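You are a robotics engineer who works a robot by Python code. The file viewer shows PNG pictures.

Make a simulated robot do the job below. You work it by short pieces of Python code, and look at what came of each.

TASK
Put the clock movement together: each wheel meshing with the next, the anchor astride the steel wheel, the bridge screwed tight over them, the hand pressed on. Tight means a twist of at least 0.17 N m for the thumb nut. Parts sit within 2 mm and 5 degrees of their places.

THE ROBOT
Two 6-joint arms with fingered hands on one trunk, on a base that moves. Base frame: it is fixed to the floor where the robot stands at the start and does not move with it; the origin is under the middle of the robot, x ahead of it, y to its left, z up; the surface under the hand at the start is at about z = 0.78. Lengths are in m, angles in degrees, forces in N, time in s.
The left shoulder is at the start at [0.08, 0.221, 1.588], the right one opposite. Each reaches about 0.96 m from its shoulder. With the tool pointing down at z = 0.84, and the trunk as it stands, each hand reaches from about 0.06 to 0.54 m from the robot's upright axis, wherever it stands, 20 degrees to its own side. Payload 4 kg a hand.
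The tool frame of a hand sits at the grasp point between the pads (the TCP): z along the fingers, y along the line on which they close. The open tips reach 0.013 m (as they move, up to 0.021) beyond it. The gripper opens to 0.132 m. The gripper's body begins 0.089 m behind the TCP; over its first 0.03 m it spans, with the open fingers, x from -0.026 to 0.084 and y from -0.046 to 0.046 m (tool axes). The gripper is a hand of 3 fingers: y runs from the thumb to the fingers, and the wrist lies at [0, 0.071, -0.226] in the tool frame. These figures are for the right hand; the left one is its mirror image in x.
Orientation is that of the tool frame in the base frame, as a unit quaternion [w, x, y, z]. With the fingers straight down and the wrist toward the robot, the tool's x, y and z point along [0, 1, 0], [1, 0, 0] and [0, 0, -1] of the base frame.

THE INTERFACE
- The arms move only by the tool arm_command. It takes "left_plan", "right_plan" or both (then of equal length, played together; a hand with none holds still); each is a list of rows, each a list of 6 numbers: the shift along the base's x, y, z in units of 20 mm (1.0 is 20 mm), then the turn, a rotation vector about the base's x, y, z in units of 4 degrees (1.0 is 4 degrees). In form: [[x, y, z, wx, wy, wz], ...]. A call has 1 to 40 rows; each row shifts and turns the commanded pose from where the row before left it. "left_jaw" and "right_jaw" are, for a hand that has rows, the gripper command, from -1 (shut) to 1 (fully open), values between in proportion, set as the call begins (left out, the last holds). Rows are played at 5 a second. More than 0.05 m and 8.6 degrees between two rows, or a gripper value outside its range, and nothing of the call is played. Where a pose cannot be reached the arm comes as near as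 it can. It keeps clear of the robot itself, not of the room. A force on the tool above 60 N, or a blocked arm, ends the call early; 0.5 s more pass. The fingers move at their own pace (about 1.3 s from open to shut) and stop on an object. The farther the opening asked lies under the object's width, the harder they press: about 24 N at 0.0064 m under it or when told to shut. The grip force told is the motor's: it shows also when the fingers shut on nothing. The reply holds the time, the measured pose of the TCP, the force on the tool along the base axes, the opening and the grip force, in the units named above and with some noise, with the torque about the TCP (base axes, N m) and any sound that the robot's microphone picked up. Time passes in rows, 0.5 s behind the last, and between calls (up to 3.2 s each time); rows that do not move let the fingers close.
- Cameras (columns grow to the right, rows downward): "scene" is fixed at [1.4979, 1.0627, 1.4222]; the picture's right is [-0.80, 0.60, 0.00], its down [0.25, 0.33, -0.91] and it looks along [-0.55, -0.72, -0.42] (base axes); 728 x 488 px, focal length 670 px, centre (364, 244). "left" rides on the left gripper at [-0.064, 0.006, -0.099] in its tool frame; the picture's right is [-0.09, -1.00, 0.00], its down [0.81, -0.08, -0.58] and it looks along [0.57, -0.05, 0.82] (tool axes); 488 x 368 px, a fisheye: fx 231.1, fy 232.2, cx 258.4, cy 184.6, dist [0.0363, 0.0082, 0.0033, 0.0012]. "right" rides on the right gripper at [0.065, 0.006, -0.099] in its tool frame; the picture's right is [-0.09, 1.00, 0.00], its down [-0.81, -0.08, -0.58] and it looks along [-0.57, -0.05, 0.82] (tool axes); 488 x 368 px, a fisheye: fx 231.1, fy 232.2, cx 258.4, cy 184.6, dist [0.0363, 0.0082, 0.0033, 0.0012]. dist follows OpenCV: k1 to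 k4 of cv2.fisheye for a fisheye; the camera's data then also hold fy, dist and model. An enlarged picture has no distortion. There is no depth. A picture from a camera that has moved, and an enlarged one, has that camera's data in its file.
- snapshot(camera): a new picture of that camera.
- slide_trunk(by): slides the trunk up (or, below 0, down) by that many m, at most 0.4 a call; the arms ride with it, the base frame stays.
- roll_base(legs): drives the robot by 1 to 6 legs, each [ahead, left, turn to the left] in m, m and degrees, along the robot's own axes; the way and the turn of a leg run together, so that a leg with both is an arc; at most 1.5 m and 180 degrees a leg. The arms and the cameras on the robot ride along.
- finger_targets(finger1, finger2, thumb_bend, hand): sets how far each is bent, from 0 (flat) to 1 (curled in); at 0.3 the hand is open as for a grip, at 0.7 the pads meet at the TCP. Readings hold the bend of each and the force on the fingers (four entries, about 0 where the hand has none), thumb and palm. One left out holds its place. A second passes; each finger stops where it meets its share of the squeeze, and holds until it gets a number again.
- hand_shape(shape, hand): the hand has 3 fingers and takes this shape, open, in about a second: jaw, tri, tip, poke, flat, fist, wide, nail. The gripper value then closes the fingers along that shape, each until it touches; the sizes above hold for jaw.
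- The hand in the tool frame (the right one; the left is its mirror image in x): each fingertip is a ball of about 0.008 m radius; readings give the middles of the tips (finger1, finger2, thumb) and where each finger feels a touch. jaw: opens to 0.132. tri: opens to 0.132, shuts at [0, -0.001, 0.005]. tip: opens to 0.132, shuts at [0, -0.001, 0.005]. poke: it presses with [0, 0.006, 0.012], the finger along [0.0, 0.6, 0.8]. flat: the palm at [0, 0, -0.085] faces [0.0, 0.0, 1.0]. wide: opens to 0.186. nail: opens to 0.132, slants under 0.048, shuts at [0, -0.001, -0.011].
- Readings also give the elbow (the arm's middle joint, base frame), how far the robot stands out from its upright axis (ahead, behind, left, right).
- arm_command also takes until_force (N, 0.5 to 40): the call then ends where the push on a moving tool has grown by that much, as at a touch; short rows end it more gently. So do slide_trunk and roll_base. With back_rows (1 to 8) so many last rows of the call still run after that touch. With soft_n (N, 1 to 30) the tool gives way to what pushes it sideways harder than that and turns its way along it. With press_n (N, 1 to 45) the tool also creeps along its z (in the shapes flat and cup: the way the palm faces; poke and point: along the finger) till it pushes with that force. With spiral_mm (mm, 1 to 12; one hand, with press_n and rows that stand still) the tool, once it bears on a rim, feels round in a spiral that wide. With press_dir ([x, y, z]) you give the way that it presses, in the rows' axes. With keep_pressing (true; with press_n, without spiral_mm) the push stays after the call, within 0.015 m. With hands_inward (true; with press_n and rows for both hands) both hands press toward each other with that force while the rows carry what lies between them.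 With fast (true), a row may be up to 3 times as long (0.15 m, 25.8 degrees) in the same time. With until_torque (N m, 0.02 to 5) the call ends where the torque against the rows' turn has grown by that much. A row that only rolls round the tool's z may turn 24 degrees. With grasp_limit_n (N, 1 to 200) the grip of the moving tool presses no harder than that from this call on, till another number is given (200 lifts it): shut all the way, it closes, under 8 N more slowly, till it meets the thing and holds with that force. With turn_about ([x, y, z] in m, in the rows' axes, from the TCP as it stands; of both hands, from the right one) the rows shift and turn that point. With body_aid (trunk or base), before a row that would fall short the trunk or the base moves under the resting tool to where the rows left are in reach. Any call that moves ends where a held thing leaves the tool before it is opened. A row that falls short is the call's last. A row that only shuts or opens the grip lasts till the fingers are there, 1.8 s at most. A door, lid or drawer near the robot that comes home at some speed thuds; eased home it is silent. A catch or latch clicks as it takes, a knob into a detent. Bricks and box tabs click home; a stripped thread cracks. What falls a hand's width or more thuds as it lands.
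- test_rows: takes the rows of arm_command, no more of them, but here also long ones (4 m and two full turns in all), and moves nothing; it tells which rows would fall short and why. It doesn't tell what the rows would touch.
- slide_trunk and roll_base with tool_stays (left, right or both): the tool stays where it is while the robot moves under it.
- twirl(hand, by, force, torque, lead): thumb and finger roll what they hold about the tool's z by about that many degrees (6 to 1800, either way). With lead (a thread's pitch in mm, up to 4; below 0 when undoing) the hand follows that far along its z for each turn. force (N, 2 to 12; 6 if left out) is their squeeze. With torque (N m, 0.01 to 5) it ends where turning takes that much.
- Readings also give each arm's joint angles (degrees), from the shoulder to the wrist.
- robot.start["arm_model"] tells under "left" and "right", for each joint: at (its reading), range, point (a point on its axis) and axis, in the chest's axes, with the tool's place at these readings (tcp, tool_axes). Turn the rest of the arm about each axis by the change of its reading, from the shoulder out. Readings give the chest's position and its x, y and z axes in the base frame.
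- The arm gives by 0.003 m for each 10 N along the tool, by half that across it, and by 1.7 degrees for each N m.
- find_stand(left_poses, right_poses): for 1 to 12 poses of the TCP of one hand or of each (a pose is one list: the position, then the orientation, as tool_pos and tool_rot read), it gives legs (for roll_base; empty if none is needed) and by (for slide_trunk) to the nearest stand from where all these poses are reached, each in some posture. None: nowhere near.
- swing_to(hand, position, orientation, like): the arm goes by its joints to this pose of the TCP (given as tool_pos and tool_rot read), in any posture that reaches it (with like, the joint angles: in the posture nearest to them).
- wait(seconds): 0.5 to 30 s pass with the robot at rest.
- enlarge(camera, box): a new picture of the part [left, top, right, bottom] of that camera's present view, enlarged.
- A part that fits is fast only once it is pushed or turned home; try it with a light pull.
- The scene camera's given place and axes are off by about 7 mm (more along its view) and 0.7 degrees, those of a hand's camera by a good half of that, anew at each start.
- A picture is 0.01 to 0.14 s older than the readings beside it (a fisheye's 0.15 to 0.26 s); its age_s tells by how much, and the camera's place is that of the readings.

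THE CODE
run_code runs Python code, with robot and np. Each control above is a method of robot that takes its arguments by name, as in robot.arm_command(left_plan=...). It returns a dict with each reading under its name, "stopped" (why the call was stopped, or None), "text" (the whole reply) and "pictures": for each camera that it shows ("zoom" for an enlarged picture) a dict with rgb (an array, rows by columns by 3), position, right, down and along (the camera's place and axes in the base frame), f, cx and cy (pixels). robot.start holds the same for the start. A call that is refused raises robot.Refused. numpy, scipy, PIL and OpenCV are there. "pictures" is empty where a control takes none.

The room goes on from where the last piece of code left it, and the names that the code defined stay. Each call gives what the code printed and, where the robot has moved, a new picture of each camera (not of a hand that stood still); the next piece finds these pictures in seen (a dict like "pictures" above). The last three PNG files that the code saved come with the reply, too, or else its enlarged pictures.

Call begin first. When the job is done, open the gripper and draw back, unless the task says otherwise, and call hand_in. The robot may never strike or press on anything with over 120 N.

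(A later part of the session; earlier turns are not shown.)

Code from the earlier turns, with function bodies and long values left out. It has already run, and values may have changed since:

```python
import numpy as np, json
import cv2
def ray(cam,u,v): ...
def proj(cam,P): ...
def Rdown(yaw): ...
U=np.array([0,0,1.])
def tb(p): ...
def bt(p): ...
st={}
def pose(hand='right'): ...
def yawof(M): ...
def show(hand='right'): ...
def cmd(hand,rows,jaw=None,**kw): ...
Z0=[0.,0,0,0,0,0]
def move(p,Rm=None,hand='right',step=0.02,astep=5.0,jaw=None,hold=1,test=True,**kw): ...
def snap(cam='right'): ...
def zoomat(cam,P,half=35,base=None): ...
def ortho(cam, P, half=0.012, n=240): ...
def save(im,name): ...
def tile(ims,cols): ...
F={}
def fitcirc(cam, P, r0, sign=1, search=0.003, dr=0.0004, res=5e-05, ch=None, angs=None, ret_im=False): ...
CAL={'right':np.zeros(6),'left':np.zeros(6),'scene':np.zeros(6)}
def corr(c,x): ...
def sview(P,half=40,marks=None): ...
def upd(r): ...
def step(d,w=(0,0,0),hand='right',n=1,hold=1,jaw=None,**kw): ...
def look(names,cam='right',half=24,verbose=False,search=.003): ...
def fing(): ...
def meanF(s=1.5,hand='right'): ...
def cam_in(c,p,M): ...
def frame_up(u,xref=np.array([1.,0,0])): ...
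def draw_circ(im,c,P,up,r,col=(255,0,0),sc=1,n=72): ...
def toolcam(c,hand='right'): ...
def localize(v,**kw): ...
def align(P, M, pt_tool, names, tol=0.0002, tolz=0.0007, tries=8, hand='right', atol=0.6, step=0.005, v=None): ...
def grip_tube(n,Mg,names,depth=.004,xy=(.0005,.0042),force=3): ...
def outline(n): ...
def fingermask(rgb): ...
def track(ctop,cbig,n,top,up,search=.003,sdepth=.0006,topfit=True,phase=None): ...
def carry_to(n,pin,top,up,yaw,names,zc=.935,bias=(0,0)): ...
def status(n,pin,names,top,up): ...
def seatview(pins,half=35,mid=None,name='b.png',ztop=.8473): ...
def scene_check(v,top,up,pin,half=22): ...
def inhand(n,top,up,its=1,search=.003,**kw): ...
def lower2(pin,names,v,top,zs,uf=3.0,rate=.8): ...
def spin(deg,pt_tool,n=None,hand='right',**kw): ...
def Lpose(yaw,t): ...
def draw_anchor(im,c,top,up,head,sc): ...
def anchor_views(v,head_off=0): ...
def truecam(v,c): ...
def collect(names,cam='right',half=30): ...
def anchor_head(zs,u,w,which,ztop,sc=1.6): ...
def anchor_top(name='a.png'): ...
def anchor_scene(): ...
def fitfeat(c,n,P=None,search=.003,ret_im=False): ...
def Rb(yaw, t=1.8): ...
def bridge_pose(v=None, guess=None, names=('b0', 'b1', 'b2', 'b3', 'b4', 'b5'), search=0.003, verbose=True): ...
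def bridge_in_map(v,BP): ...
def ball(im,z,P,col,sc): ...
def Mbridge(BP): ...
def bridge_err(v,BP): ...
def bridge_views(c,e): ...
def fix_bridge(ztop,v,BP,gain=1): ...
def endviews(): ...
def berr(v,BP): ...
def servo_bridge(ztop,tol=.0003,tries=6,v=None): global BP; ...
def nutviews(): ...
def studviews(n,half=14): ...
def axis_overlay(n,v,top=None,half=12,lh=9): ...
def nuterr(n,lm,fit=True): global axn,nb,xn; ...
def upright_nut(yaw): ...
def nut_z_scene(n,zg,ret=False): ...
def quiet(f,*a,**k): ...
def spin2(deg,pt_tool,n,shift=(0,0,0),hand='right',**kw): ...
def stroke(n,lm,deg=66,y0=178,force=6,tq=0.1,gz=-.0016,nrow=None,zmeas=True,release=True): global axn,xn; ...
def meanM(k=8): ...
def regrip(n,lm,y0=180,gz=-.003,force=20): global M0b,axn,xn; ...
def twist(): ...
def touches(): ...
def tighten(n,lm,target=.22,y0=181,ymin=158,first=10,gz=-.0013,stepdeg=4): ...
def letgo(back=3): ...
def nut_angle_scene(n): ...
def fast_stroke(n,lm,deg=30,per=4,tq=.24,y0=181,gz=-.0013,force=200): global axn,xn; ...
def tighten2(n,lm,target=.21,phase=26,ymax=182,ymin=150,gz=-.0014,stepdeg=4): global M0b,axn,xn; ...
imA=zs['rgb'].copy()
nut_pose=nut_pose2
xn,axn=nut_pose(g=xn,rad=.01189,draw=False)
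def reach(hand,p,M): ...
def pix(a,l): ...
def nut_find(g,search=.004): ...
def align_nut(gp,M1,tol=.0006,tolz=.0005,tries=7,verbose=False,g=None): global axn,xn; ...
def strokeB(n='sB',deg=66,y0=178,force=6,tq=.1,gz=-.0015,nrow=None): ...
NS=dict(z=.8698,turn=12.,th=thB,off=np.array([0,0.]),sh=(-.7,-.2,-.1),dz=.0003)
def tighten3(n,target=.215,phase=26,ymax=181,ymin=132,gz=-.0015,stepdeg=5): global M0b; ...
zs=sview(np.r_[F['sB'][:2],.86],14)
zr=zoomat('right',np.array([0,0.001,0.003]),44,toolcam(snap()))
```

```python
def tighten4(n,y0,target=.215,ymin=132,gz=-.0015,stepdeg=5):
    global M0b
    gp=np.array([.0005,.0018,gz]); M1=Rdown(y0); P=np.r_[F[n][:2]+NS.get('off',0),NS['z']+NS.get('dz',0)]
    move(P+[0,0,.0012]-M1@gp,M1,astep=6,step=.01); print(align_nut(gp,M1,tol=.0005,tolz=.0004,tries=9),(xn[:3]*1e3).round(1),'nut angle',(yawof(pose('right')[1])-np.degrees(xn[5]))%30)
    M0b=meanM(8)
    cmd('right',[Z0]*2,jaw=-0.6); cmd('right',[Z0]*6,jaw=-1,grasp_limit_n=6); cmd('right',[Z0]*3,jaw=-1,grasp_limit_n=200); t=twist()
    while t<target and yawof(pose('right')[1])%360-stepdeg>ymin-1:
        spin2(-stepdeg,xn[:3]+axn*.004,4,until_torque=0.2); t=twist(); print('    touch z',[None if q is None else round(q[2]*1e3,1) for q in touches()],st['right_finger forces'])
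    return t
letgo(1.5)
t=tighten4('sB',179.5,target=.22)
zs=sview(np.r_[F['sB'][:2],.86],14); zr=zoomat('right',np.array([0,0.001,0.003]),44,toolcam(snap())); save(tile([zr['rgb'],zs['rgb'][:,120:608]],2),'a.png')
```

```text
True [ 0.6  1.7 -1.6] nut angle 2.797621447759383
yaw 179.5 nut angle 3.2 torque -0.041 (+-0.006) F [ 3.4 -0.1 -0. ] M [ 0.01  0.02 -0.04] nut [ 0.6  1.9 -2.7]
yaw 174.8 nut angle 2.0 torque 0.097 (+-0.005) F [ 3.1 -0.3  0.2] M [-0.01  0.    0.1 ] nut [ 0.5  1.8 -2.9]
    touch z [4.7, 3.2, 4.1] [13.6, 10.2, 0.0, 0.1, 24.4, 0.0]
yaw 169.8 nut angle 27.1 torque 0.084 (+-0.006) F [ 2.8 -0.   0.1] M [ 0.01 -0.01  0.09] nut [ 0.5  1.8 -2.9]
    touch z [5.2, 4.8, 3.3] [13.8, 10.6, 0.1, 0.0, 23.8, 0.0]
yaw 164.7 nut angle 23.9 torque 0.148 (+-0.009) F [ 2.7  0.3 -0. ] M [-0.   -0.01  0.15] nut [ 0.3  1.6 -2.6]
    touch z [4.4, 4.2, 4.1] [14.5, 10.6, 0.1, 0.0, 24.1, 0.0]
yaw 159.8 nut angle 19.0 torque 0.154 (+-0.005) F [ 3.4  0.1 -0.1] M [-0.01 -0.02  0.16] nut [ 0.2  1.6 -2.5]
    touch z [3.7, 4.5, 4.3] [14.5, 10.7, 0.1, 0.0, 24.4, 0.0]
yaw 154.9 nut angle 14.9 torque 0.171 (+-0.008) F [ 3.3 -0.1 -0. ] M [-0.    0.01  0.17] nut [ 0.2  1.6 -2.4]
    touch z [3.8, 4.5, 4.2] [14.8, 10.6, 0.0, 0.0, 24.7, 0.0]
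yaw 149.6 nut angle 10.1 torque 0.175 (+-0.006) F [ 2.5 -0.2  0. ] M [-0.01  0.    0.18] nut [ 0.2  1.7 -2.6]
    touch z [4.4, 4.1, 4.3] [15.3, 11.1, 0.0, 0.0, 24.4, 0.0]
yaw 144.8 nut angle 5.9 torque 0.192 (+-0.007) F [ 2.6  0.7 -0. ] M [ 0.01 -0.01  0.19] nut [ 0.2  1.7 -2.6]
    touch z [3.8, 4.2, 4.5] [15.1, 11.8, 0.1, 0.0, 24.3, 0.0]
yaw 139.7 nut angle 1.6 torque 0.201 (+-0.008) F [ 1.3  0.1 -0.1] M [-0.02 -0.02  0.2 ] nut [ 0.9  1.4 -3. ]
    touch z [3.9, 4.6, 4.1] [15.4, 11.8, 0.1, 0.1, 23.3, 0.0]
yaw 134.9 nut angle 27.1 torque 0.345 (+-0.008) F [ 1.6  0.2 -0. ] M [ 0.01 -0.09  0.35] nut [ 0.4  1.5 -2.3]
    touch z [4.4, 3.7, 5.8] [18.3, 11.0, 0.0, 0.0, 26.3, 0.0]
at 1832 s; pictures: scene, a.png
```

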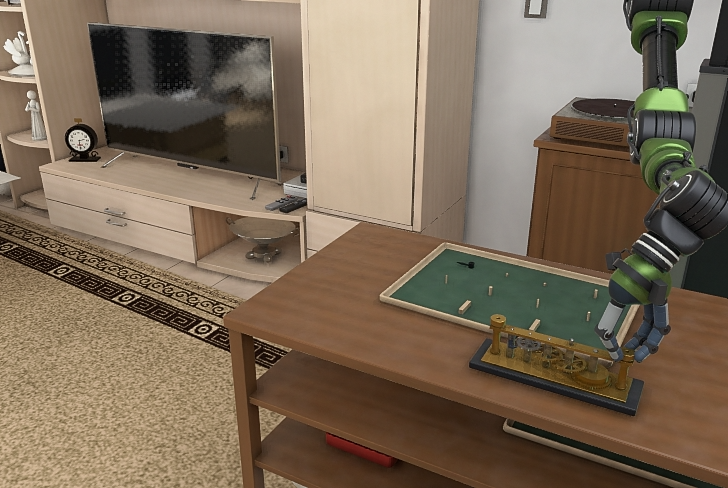

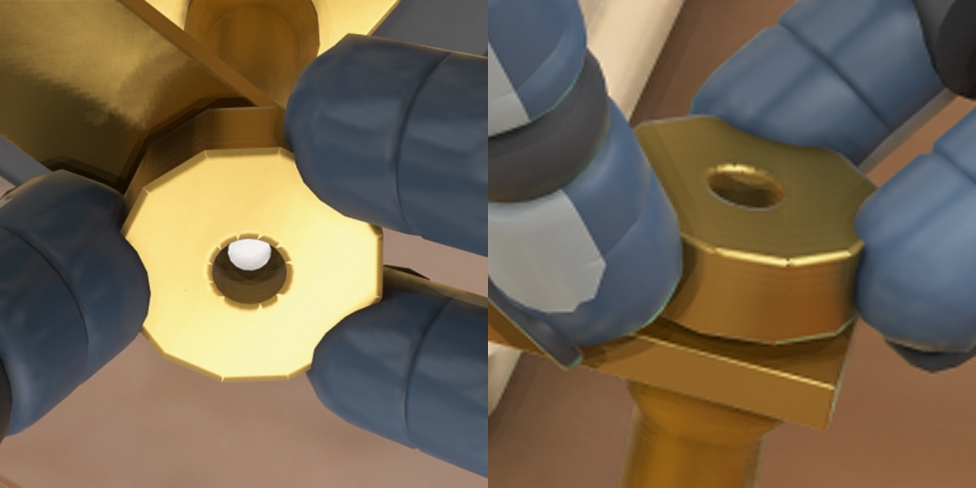

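```python
letgo(3)
t=tighten4('sB',179.5,target=.225,ymin=148,stepdeg=4,gz=-.0013)
zs=sview(np.r_[F['sB'][:2],.86],14); zr=zoomat('right',np.array([0,0.001,0.003]),44,toolcam(snap())); save(tile([zr['rgb'],zs['rgb'][:,120:608]],2),'a.png')
```

```text
True [ 0.5  1.7 -1.4] nut angle 26.84474726438512
yaw 179.6 nut angle 27.0 torque 0.026 (+-0.006) F [ 2.3  0.3 -0.1] M [0.01 0.03 0.03] nut [ 0.3  2.3 -2.4]
yaw 175.8 nut angle 26.1 torque 0.180 (+-0.007) F [ 1.9 -0.1 -0.1] M [-0.    0.02  0.19] nut [ 0.2  2.1 -2.3]
    touch z [5.1, 5.7, 2.7] [13.9, 10.8, 0.0, 0.0, 23.2, 0.0]
yaw 172.1 nut angle 23.8 torque 0.233 (+-0.006) F [-1.  -1.8 -0.2] M [-0.01  0.03  0.24] nut [ 0.2  2.2 -2.2]
    touch z [5.2, 4.7, 3.0] [16.3, 11.5, 0.1, 0.0, 22.7, 0.0]
at 1862 s; pictures: scene, right, a.png
```

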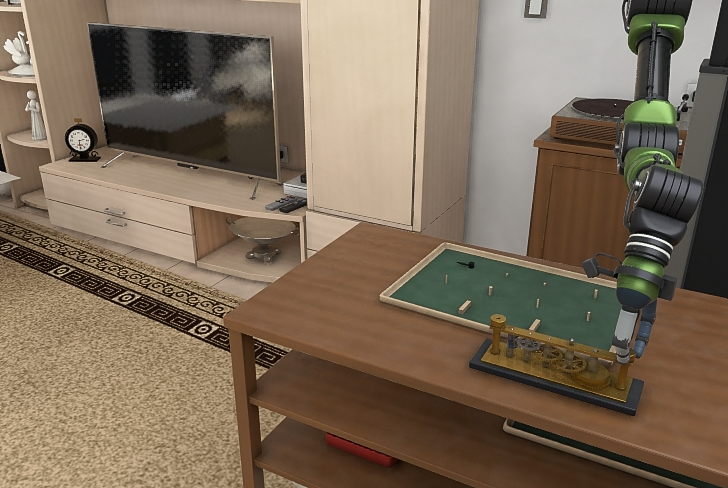

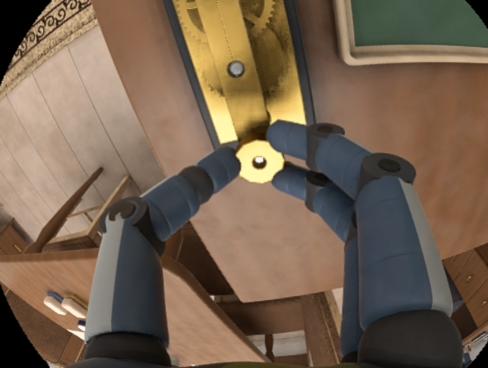

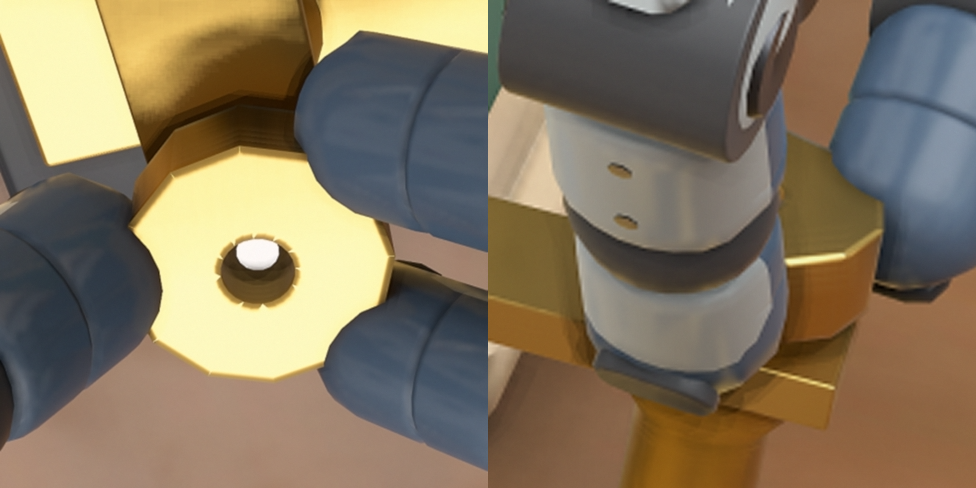

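```python
letgo(1.5); x,_=nut_pose(g=xn,draw=False,rad=.01189); print('nut B angle',(yawof(pose('right')[1])-np.degrees(x[5]))%30)
step([0,0,50],n=6,hold=1,until_force=5); move([0.80,0.33,0.97],Rdown(176),step=.02); show('right')
imB=sview(np.r_[F['sB'][:2],.858],14)['rgb']; imA2=sview(np.r_[F['sA'][:2],.858],14)['rgb']; save(tile([imA[:,120:608],imA2[:,120:608],imB[:,120:608]],3),'a.png')
print(nut_z_scene('sA',.866,True)[:3],nut_z_scene('sB',.866,True)[:3])
r=upd(robot.roll_base(legs=[[0.0,-0.18,0]])); print(r['stopped'],st['robot x, y, heading'],tb(np.r_[st['robot x, y, heading'][:2],0])); show('right'); show('left')
```

```text
nut top [ 0.95  2.56 -1.22] tilt [0.09 1.31] ph 28.2 r 11.89 med 0.18
nut B angle 24.875419170609405
right t 1868.8 pos [0.7993 0.3308 0.9686] yaw 176.16 z [-0.0034 -0.0021 -1.    ] F [ 0.3 -0.5 -0.1] M [-0.03 -0.03  0.01] gap 0.0315 grip 0.1 stop None
(np.float64(0.8659165894643779), np.float64(-0.00030937432455373746), 2.812723964546337) (np.float64(0.8658808496694524), np.float64(-0.00036668973041138715), 2.34689043361706)
None [0.0057, 0.2376, 24.1] [0.1026 0.2144 0.    ]
right t 1871.1 pos [0.8001 0.153  0.9694] yaw 176.00 z [-0.0034 -0.0021 -1.    ] F [-0.   0.7 -0.1] M [0.03 0.01 0.02] gap 0.0315 grip 0.0 stop None
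left t 1871.1 pos [0.5614 0.6618 0.9308] yaw 152.07 z [-0.0018 -0.007  -1.    ] F [-0.9  0.1  0.7] M [ 0.02 -0.02 -0.03] gap 0.1321 grip 0.0 stop None
at 1871 s; pictures: scene, right, left, a.png
```

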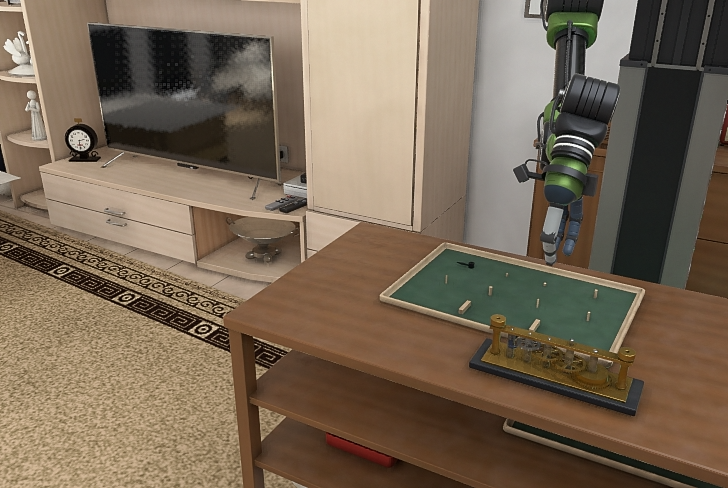

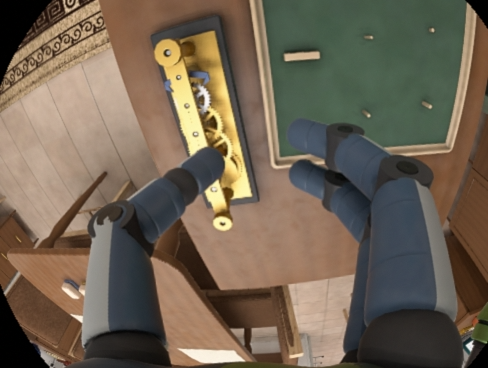

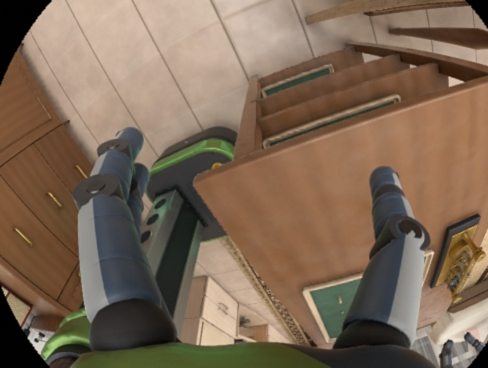

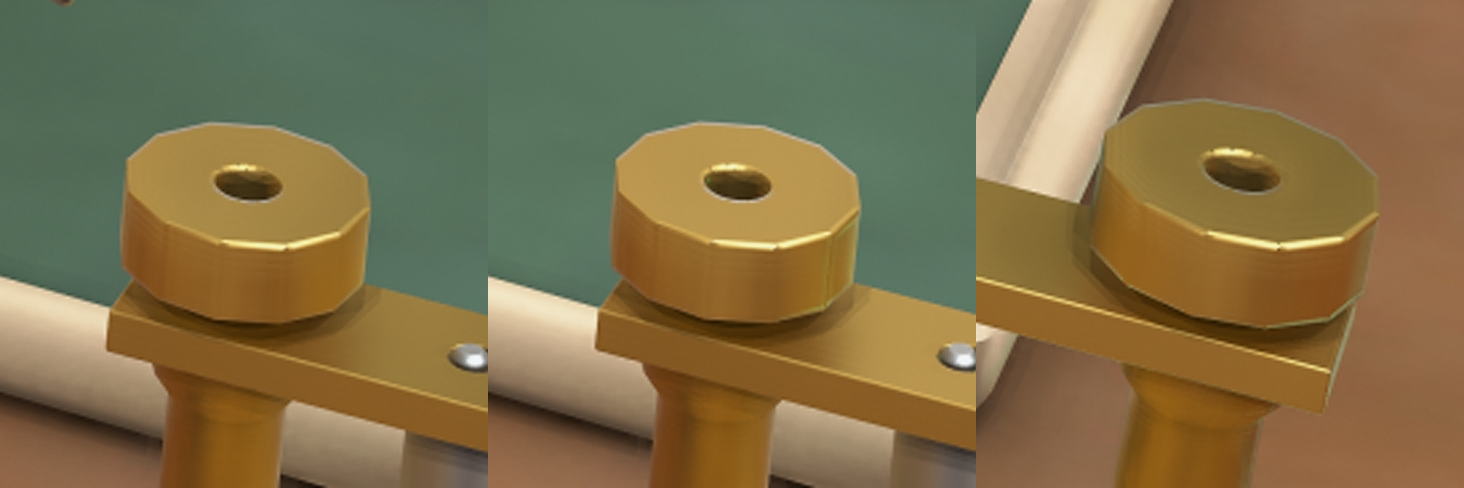

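```python
move([0.60,-0.04,0.90],Rdown(150),step=.03); move([0.565,-0.066,0.85],Rdown(150),step=.02); show('right')
v=look(['gS','gX','gA','gT','gC'],verbose=True)
cb=corr(v['base'],CAL['right']); z=zoomat('right',F['hand']+[0,-.01,-.003],44,cb); c=truecam(v,z); vh1=c
im=ortho(c,np.array([0.5615,-0.075,0.7987]),.03,600)
save(tile([cv2.resize(z['rgb'],(600,600)),im],2),'a.png')
r=upd(robot.hand_shape(shape='nail',hand='right')); fing(); ims=[]
for j in (-0.6,-0.72,-0.82,-0.9):
    r=cmd('right',[Z0]*6,jaw=j); fing(); print(r['right_bend']); ims.append(sview(pose('right')[0],20)['rgb'][:,120:608])
save(tile(ims,2),'b.png')
```

```text
right t 1875.9 pos [ 0.5649 -0.0665  0.8506] yaw 149.96 z [-0.007  -0.0044 -1.    ] F [-0.2 -0.2  0. ] M [ 0.04  0.   -0.01] gap 0.0315 grip 0.0 stop None
loc [-2.33  0.9   1.13] [ 0.05 -0.01 -0.06] {'gS': 0.05, 'gX': 0.09, 'gA': 0.04}
gap 0.1308 grip 0.1 tips [[12.2, 71.3, 6.1], [-11.5, 72.2, 6.7], [0.3, -73.4, 4.9]] F [0.0, 0.0, 0.1, 0.0, 0.1, 0.0] touch [[7.4, 11.4, 5.8], [-7.9, 9.8, 5.2], [0.5, -10.0, 2.9]]
gap 0.0256 grip 0.0 tips [[12.3, 20.8, -10.9], [-11.7, 20.8, -10.3], [0.2, -22.6, -11.5]] F [0.1, 0.0, 0.0, 0.1, 0.0, 0.0] touch [[7.4, 11.4, 5.8], [-7.9, 9.8, 5.2], [0.5, -10.0, 2.9]]
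[0.68, 0.68, 0.48]
gap 0.0181 grip 0.1 tips [[11.9, 17.2, -11.1], [-11.7, 17.0, -10.5], [0.8, -18.0, -12.8]] F [0.0, 0.0, 0.0, 0.1, 0.0, 0.1] touch [[7.4, 11.4, 5.8], [-7.9, 9.8, 5.2], [0.5, -10.0, 2.9]]
[0.7, 0.7, 0.5]
gap 0.0128 grip 0.1 tips [[11.9, 14.4, -11.0], [-12.7, 13.5, -11.4], [0.3, -15.3, -11.8]] F [0.1, 0.0, 0.0, 0.1, 0.0, 0.0] touch [[7.4, 11.4, 5.8], [-7.9, 9.8, 5.2], [0.5, -10.0, 2.9]]
[0.72, 0.72, 0.52]
gap 0.0056 grip 0.0 tips [[12.3, 10.1, -11.5], [-11.2, 10.8, -11.1], [0.3, -13.1, -11.9]] F [0.0, 0.0, 0.1, 0.0, 0.0, 0.0] touch [[7.4, 11.4, 5.8], [-7.9, 9.8, 5.2], [0.5, -10.0, 2.9]]
[0.73, 0.73, 0.55]
at 1885 s; pictures: scene, right, a.png, b.png
```

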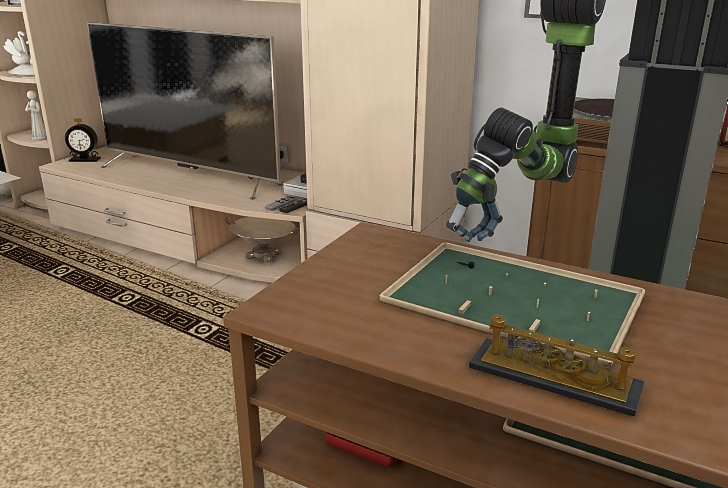

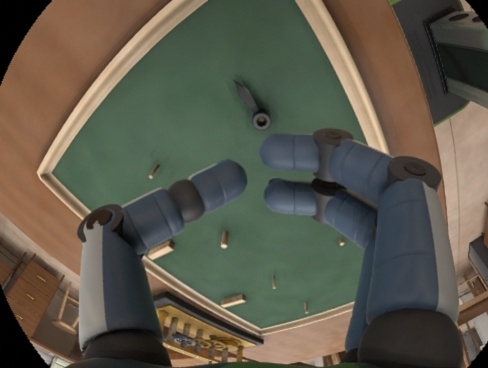

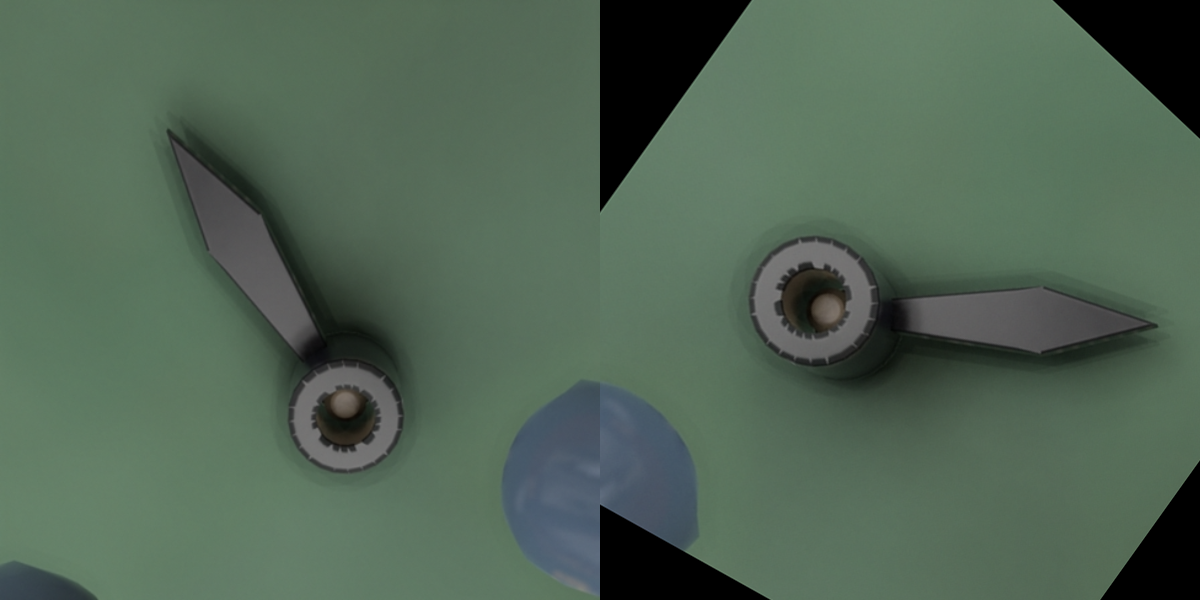

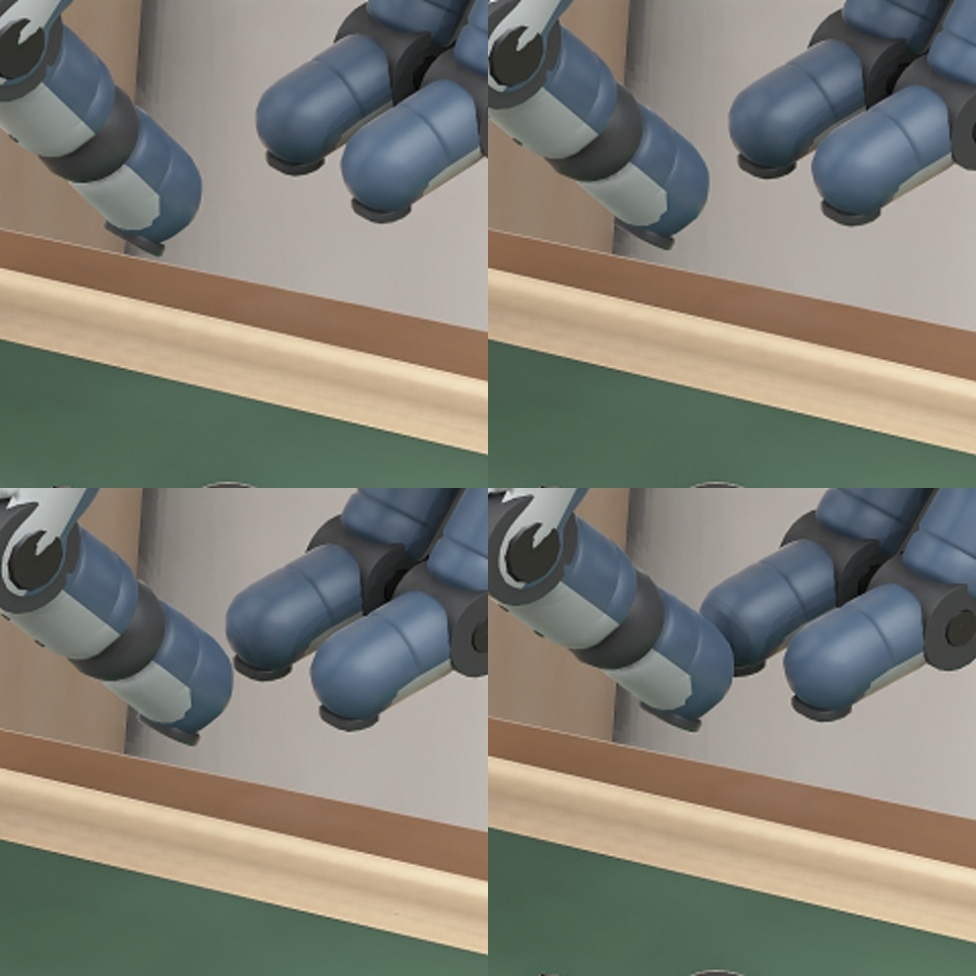

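```python
r=upd(robot.hand_shape(shape='tip',hand='right')); cmd('right',[Z0]*5,jaw=-0.66); fing()
def hubfit(c,P,search=.004):
    f=fitcirc(c,P,.0059,-1,search=search,ret_im=True); return f
P0=np.array([0.5665,-0.0665,0.7990]); rays=[]; ims=[]
f=hubfit(vh1,P0); print(f['C'],f['r'],f['score'],f['med']); rays.append(ray(vh1,*proj(vh1,f['C']))); ims.append(f['im']); P0=f['C']
for p,y in (([0.575,-0.09,0.83],150),([0.60,-0.05,0.84],145),([0.567,-0.066,0.825],152)):
    move(p,Rdown(y),step=.01); v=look(['gS','gX','gA','gT','gC'],verbose=True,search=.004)
    z=zoomat('right',P0,26,corr(v['base'],CAL['right'])); c=truecam(v,z); f=hubfit(c,P0); print(f['C'],f['r'],f['score'],f['med']); rays.append(ray(c,*proj(c,f['C']))); ims.append(f['im'])
cs=sview(P0,10); f=hubfit(cs,P0); ims.append(f['im'])
A=sum(np.eye(3)-np.outer(d,d) for o,d in rays); b=sum((np.eye(3)-np.outer(d,d))@o for o,d in rays); Ph=np.linalg.solve(A,b); print('hub top',Ph,[round(float(np.linalg.norm(np.cross(Ph-o,d)))*1e3,2) for o,d in rays])
im=cs['rgb'].copy()
for dz,col in ((0,(255,0,0)),(.7887-Ph[2],(0,255,255))): draw_circ(im,cs,Ph+[0,0,dz],U,.0064,sc=1,n=24,col=col)
save(tile(ims,5),'a.png'); save(cv2.resize(im,None,fx=1.5,fy=1.5,interpolation=cv2.INTER_CUBIC),'b.png')
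```

```text
gap 0.0229 grip 0.1 tips [[12.0, 18.5, 5.3], [-12.3, 19.2, 5.2], [0.6, -20.2, 4.3]] F [0.0, 0.1, 0.0, 0.0, 0.0, 0.0] touch [[7.4, 11.4, 5.8], [-7.9, 9.8, 5.2], [0.5, -10.0, 2.9]]
[ 0.57   -0.0681  0.799 ] 0.005475640874695137 0.38284097869887945 0.00013626711874411104
loc [-0.73  0.42 -0.14] [-0.    0.01  0.05] {'gX': 0.0}
[ 0.5704 -0.0682  0.799 ] 0.005494353475120621 0.48667855472123794 0.0001542313749200828
loc [-1.24  0.67  0.62] [0.01 0.   0.12] {'gS': 0.03, 'gX': 0.07, 'gA': 0.04}
[ 0.573  -0.0683  0.799 ] 0.005637169595349606 0.28232474943214503 0.00011173424364597422
loc [1.23 0.27 0.22] [ 0.27 -0.02 -0.38] {'gS': 0.03, 'gX': 0.03}
[ 0.5686 -0.0713  0.799 ] 0.005979035017228674 0.38534307770163523 0.00012468595469213508
hub top [ 0.5717 -0.0671  0.7932] [0.75, 1.68, 1.79, 2.6]
at 1894 s; pictures: scene, right, a.png, b.png
```

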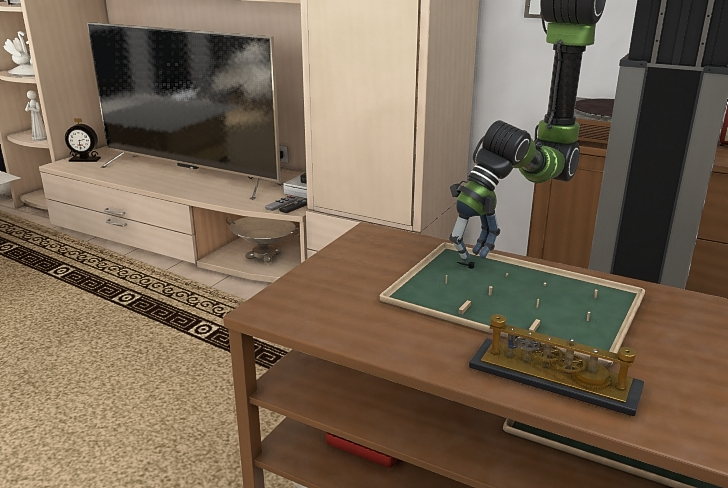

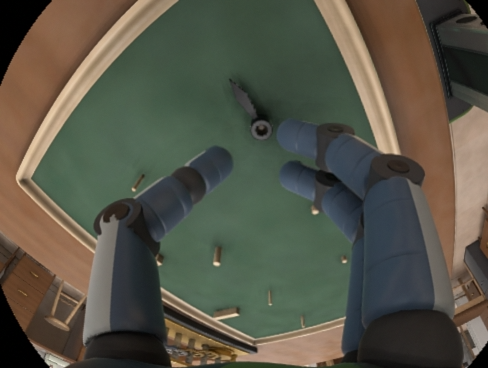

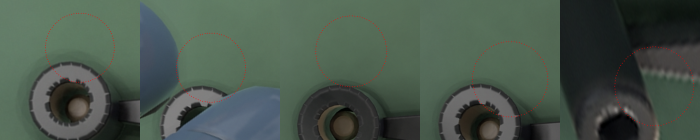

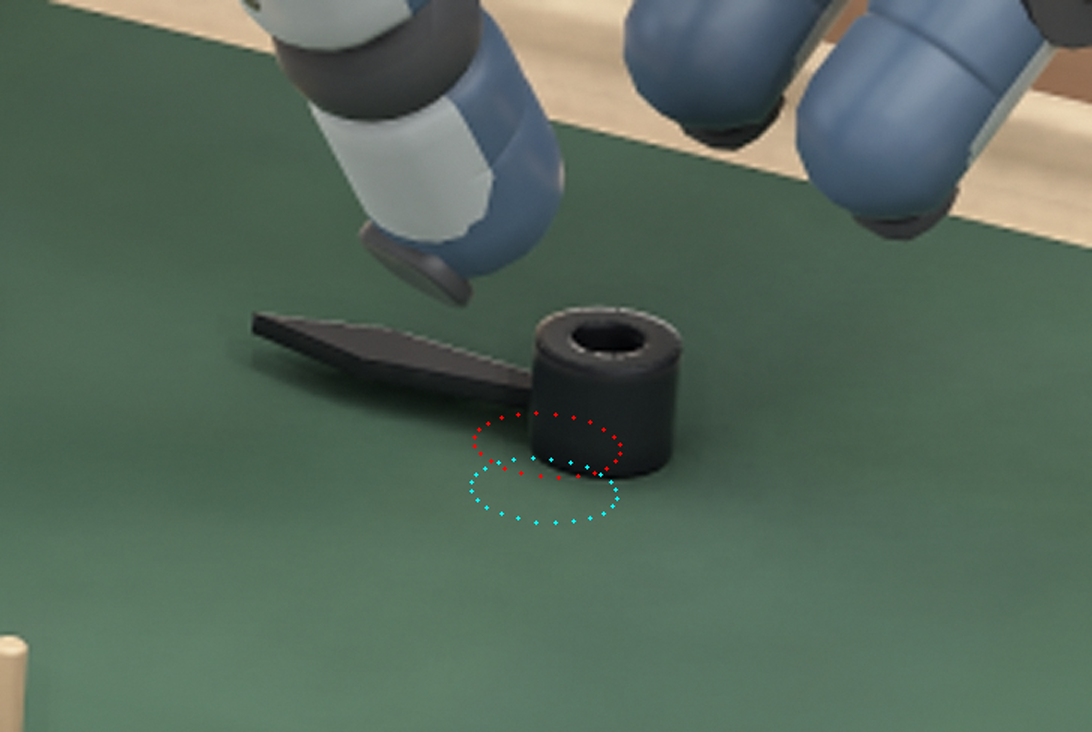

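```python
def hub_edge_fit(c,P,up=U,r0=.0064,ret=False):
    # fit of the hub's top rim on the side where it borders the background (away from the camera) plus the bore
    o=c['position']; Mp=frame_up(up,np.array([1.,0,0])); cc=cam_in(c,P,Mp)
    oc=cc['position']; away=np.degrees(np.arctan2(-oc[1],-oc[0]))
    # image angle: x = -l, y = -a
    th0=np.degrees(np.arctan2(-np.cos(np.radians(away)),-np.sin(np.radians(away))))
    f=fitcirc(cc,np.zeros(3),r0,1,search=.004,ch=[-1,2,-1],angs=np.arange(th0-100,th0+101,4),ret_im=True,dr=.0003)
    f['P']=P+Mp@f['C']; return f
P0=np.array([0.5615,-0.0665,0.799]); ims=[]; rays=[]
for c in (vh1,c,cs):
    f=hub_edge_fit(c,P0); print(f['P'],f['r'],f['score'],f['med']); ims.append(cv2.resize(f['im'],(280,280))); rays.append(ray(c,*proj(c,f['P'])))
A=sum(np.eye(3)-np.outer(d,d) for o,d in rays); b=sum((np.eye(3)-np.outer(d,d))@o for o,d in rays); Ph=np.linalg.solve(A,b); print('hub top',Ph,[round(float(np.linalg.norm(np.cross(Ph-o,d)))*1e3,2) for o,d in rays])
save(tile(ims,3),'a.png')
```

```text
[ 0.5614 -0.0664  0.799 ] 0.006423469397685701 1.920220389700932 3.183400756430159e-05
[ 0.5614 -0.0664  0.799 ] 0.006465951082289282 2.1816858675301383 1.7308989368543283e-05
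[ 0.5602 -0.0662  0.799 ] 0.006433387255712295 1.4160370608319073 9.024918101637157e-05
hub top [ 0.5612 -0.0663  0.7993] [0.22, 0.19, 0.41]
at 1894 s; pictures: a.png
```

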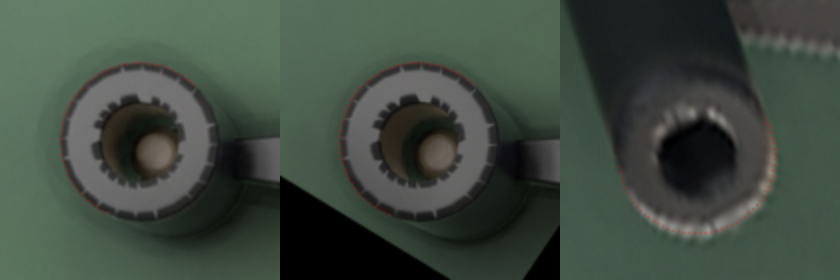

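```python
F['hand']=np.array([0.5614,-0.0664,0.7991]); Mh=Rb(154,3.2); print(Mh.T@U)
lmh=['gS','gX','gA','gT']
def hub_in_tool(g,up=None,ret=False):
    up=pose('right')[1].T@U if up is None else up
    z=zoomat('right',np.array(g),26,toolcam(snap())); c=toolcam(z); f=hub_edge_fit(c,np.array(g),up)
    return (f,c) if ret else f
cmd('right',[Z0]*4,jaw=-0.73); fing()
gp=np.array([.0005,.003,-.0005])
move(F['hand']+[0,0,.016]-Mh@gp,Mh,step=.005)
v=align(F['hand']+[0,0,.014],Mh,gp,lmh,tol=.0007,tolz=.0015,tries=5,atol=1); show('right')
z=zoomat('right',F['hand'],26,corr(v['base'],CAL['right'])); f=hub_edge_fit(truecam(v,z),F['hand']); print(f['P'],f['r'])
r=step([0,0,-9],n=6,hold=2,until_force=2); show('right')
v=look(lmh,verbose=True); pt,Mt=v['true']; z=zoomat('right',F['hand'],40,corr(v['base'],CAL['right'])); f=hub_edge_fit(truecam(v,z),F['hand']); print(f['P'],f['r'],'hub in tool',(Mt.T@(f['P']-pt)*1e3).round(2))
zs=sview(F['hand'],12); save(tile([z['rgb'],zs['rgb'][:,120:608]],2),'a.png')
```

```text
[ 0.      0.0558 -0.9984]
gap 0.0184 grip 0.1 tips [[12.4, 15.8, 4.4], [-11.9, 16.9, 5.0], [0.2, -17.9, 4.2]] F [0.0, 0.0, 0.0, 0.0, 0.0, 0.0] touch [[7.4, 11.4, 5.8], [-7.9, 9.8, 5.2], [0.5, -10.0, 2.9]]
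 align 0 err [ 1.63 -2.08  3.53] ang [ 0.14 -0.01 -0.22] n 4
 align 1 err [-1.03  2.45  0.7 ] ang [ 0.09  0.04 -0.16] n 4
 align 2 err [-0.97 -0.25  0.01] ang [ 0.15  0.05 -0.14] n 4
 align 3 err [ 1.4   0.51 -0.23] ang [ 0.1   0.1  -0.05] n 4
 align 4 err [ 0.42 -0.05  0.21] ang [ 0.11  0.12 -0.07] n 4
right t 1898.5 pos [ 0.5627 -0.0669  0.812 ] yaw 153.77 z [-0.0518  0.026  -0.9983] F [-0.7 -0.3  0.6] M [ 0.04 -0.01  0.  ] gap 0.0178 grip 0.2 stop None
[ 0.562  -0.0661  0.7991] 0.00646481581351646
right t 1900.2 pos [ 0.5635 -0.0688  0.8035] yaw 153.77 z [-0.0518  0.026  -0.9983] F [ 0.5 -0.4 -0.6] M [ 0.    0.01 -0.04] gap 0.0178 grip 0.0 stop None
loc [0. 0. 0.] [0. 0. 0.] {}
[ 0.5617 -0.0657  0.7991] 0.006454832768363204 hub in tool [-0.44  2.37  4.72]
at 1900 s; pictures: scene, right, a.png
```

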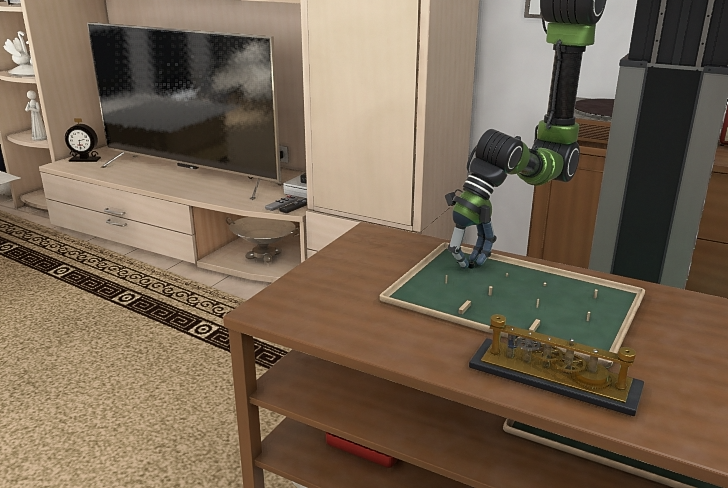

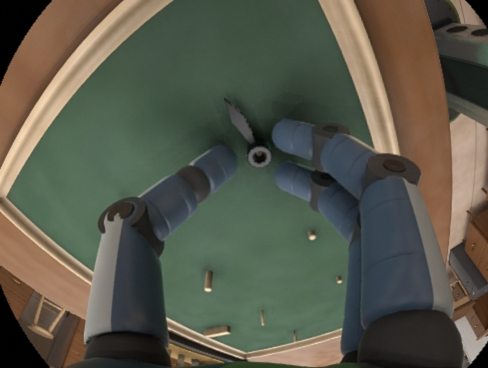

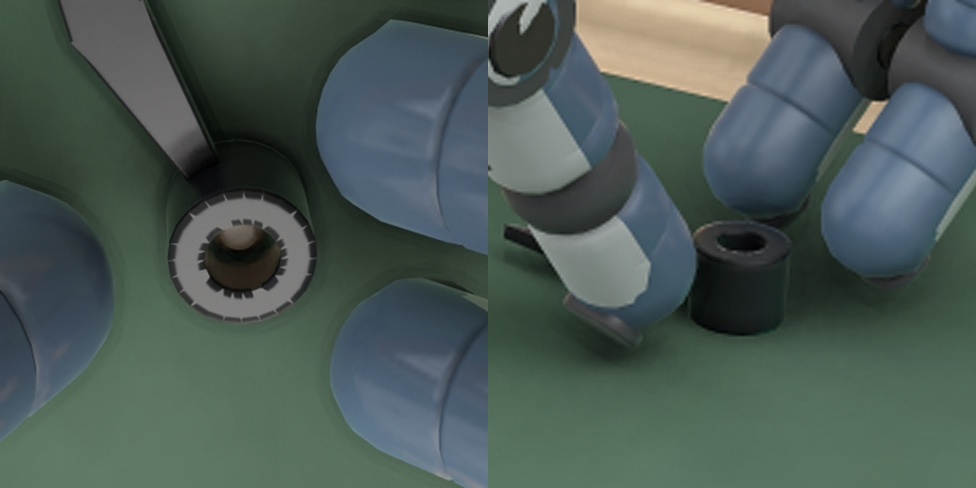

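```python
p,M=pose('right'); d=M@np.array([-.0009,-.0006,0])*1e3
r=step([d[0],d[1],-7],n=10,hold=2,until_force=2); show('right'); fing(); print(meanF(1,'right'))
f,c=hub_in_tool([.0005,.003,0.0],ret=True); print((f['P']*1e3).round(2),f['r'])
zs=sview(F['hand'],12); save(tile([c['rgb'],zs['rgb'][:,120:608]],2),'a.png')
```

```text
STOPPED stopped in row 7 (right hand): the force on the tool changed by as much as was asked; the commanded pose now lies on the row's line, as far along as the tool got
right t 1902.1 pos [ 0.5646 -0.0678  0.8017] yaw 153.77 z [-0.0493  0.0248 -0.9985] F [0.7 0.  0.6] M [ 0.   -0.02 -0.01] gap 0.0185 grip 0.1 stop stopped in row 7 (right hand): the force on the tool changed by as much as was asked; the commanded pose now lies on the row's line, as far along as the tool got
gap 0.0185 grip 0.1 tips [[12.3, 16.8, 5.2], [-11.9, 16.9, 5.0], [0.2, -17.9, 4.2]] F [0.1, 0.0, 0.0, 0.0, 1.1, 0.1] touch [None, None, [0.6, -19.0, 14.4]]
[0.0073 0.0406 1.42  ]
[1.29 3.19 0.01] 0.0063578080707741725
at 1903 s; pictures: scene, a.png
```

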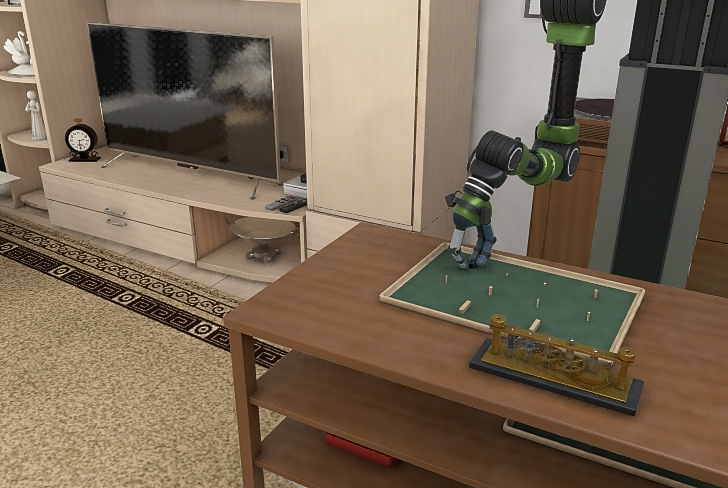

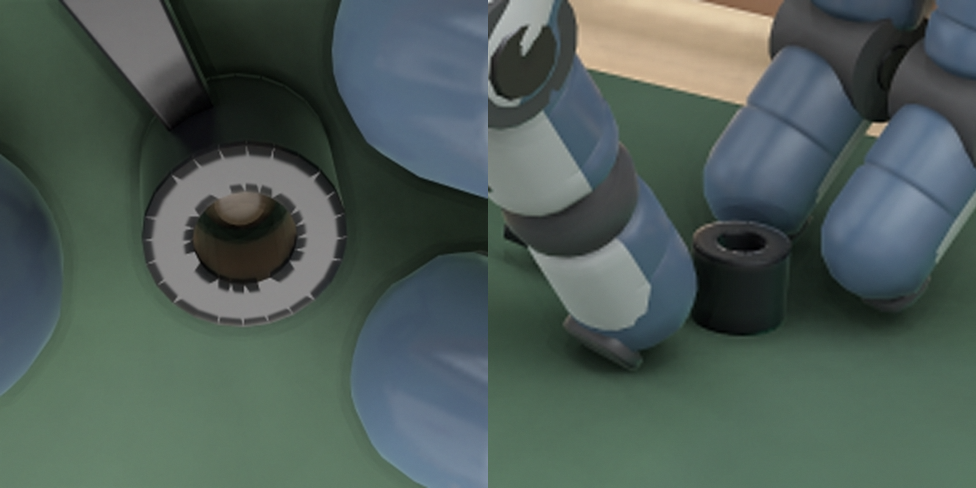

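```python
p,M=pose('right'); w=M[:,0]*1.7
r=cmd('right',[[0,0,0]+[float(x) for x in bt(w)/4/2]]*2+[Z0]*2,turn_about=[float(x) for x in bt(M@np.array([0,-.019,.0107]))]); show('right'); fing()
r=cmd('right',[Z0]*6,press_n=3); show('right'); fing()
f,c=hub_in_tool([.0005,.003,0.0005],ret=True); print((f['P']*1e3).round(2),f['r'])
zs=sview(F['hand'],12); save(tile([c['rgb'],zs['rgb'][:,120:608]],2),'a.png')
```

```text
right t 1904.2 pos [ 0.5628 -0.0687  0.8007] yaw 153.77 z [-0.0282  0.0133 -0.9995] F [ 1.   0.4 -0.4] M [-0.01  0.01  0.02] gap 0.0182 grip 0.3 stop None
gap 0.0182 grip 0.3 tips [[12.3, 16.8, 5.2], [-11.9, 16.9, 5.0], [0.2, -17.9, 4.2]] F [0.0, 0.0, 0.1, 0.0, 0.2, 0.0] touch [None, None, [1.4, -18.4, 14.1]]
right t 1905.6 pos [ 0.5635 -0.0696  0.8004] yaw 153.69 z [-0.0249  0.0102 -0.9996] F [-0.8 -1.6  2.5] M [-0.02 -0.05 -0.03] gap 0.0185 grip 0.1 stop None
gap 0.0185 grip 0.1 tips [[12.3, 16.8, 5.2], [-11.9, 16.9, 5.0], [0.2, -17.9, 4.2]] F [0.1, 0.0, 0.1, 0.0, 3.1, 0.1] touch [None, None, [-1.3, -18.8, 14.0]]
[-0.3   3.04  0.5 ] 0.00645190274011865
at 1906 s; pictures: scene, a.png
```

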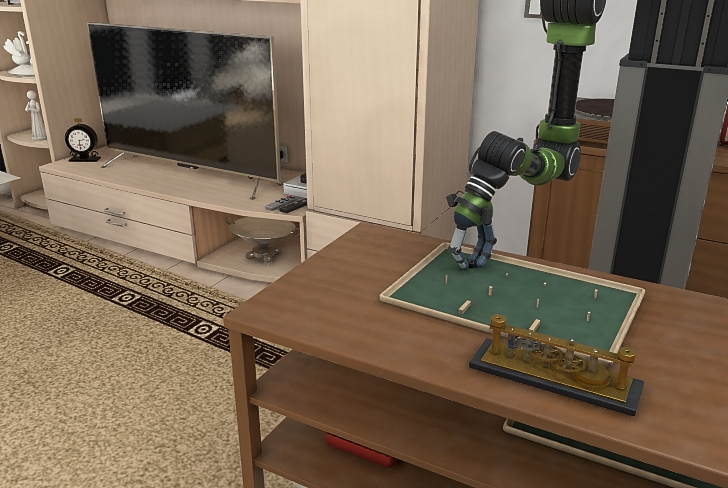

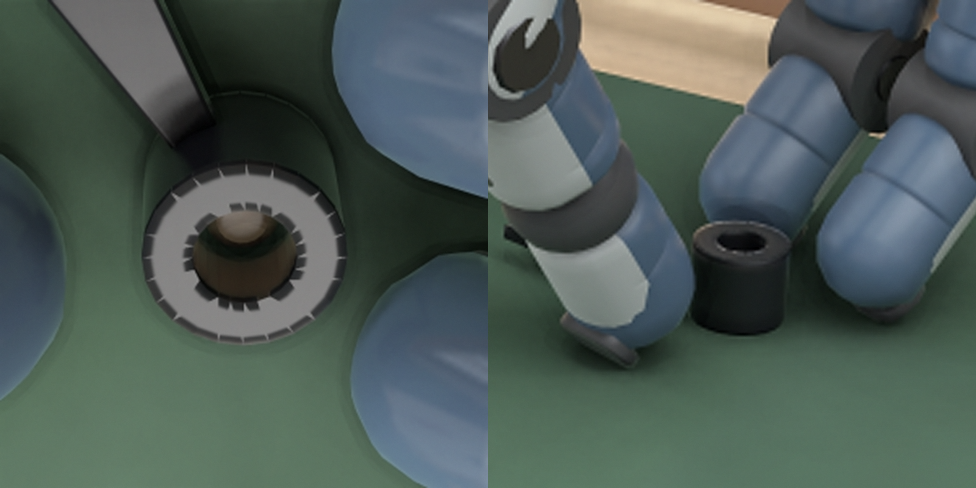

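```python
p,M=pose('right'); w=M[:,0]*1.1; d=M@np.array([-.0005,0,0])
r=cmd('right',[[float(x) for x in np.r_[bt(d)/.02/2,bt(w)/4/2]]]*2+[Z0]*2,turn_about=[float(x) for x in bt(M@np.array([0,-.019,.0107]))])
r=cmd('right',[Z0]*6,press_n=2); show('right'); fing()
f,c=hub_in_tool([.0005,.003,0.0003],ret=True); print((f['P']*1e3).round(2),f['r'])
if np.hypot(f['P'][0]-.0003,f['P'][1]-.003)<.0015:
    r=cmd('right',[Z0]*12,jaw=-1,grasp_limit_n=4,press_n=2); show('right'); fing()
    f,c=hub_in_tool([.0005,.003,0.0003],ret=True); print((f['P']*1e3).round(2),f['r'])
zs=sview(F['hand'],12); save(tile([c['rgb'],zs['rgb'][:,120:608]],2),'a.png')
```

```text
right t 1908.2 pos [ 0.5648 -0.0677  0.8004] yaw 153.86 z [-0.0058  0.0043 -1.    ] F [ 0.4 -0.2  2.8] M [-0.05 -0.04  0.  ] gap 0.0185 grip 0.0 stop None
gap 0.0185 grip 0.0 tips [[12.3, 16.8, 5.2], [-11.9, 16.9, 5.0], [-0.9, -18.7, 3.9]] F [0.0, 0.0, 0.1, 0.1, 2.7, 0.0] touch [None, None, [0.4, -20.0, 14.4]]
[0.79 3.36 0.3 ] 0.006426364077204665
right t 1911.6 pos [ 0.5632 -0.069   0.8003] yaw 153.86 z [-0.0084  0.0055 -1.    ] F [ 0.3 -1.3  1.8] M [ 0.01 -0.01  0.03] gap 0.0 grip 3.9 stop None
gap 0.0 grip 3.9 tips [[11.6, 7.4, 5.3], [-11.7, 10.3, 6.5], [0.4, -8.7, 4.5]] F [2.5, 3.5, 0.0, 0.0, 6.1, 0.1] touch [[5.8, 5.1, 6.2], [-7.4, 5.9, 5.1], [0.6, -4.5, 6.3]]
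[-0.42  3.95  0.31] 0.006468783734710699
at 1912 s; pictures: scene, right, a.png
```

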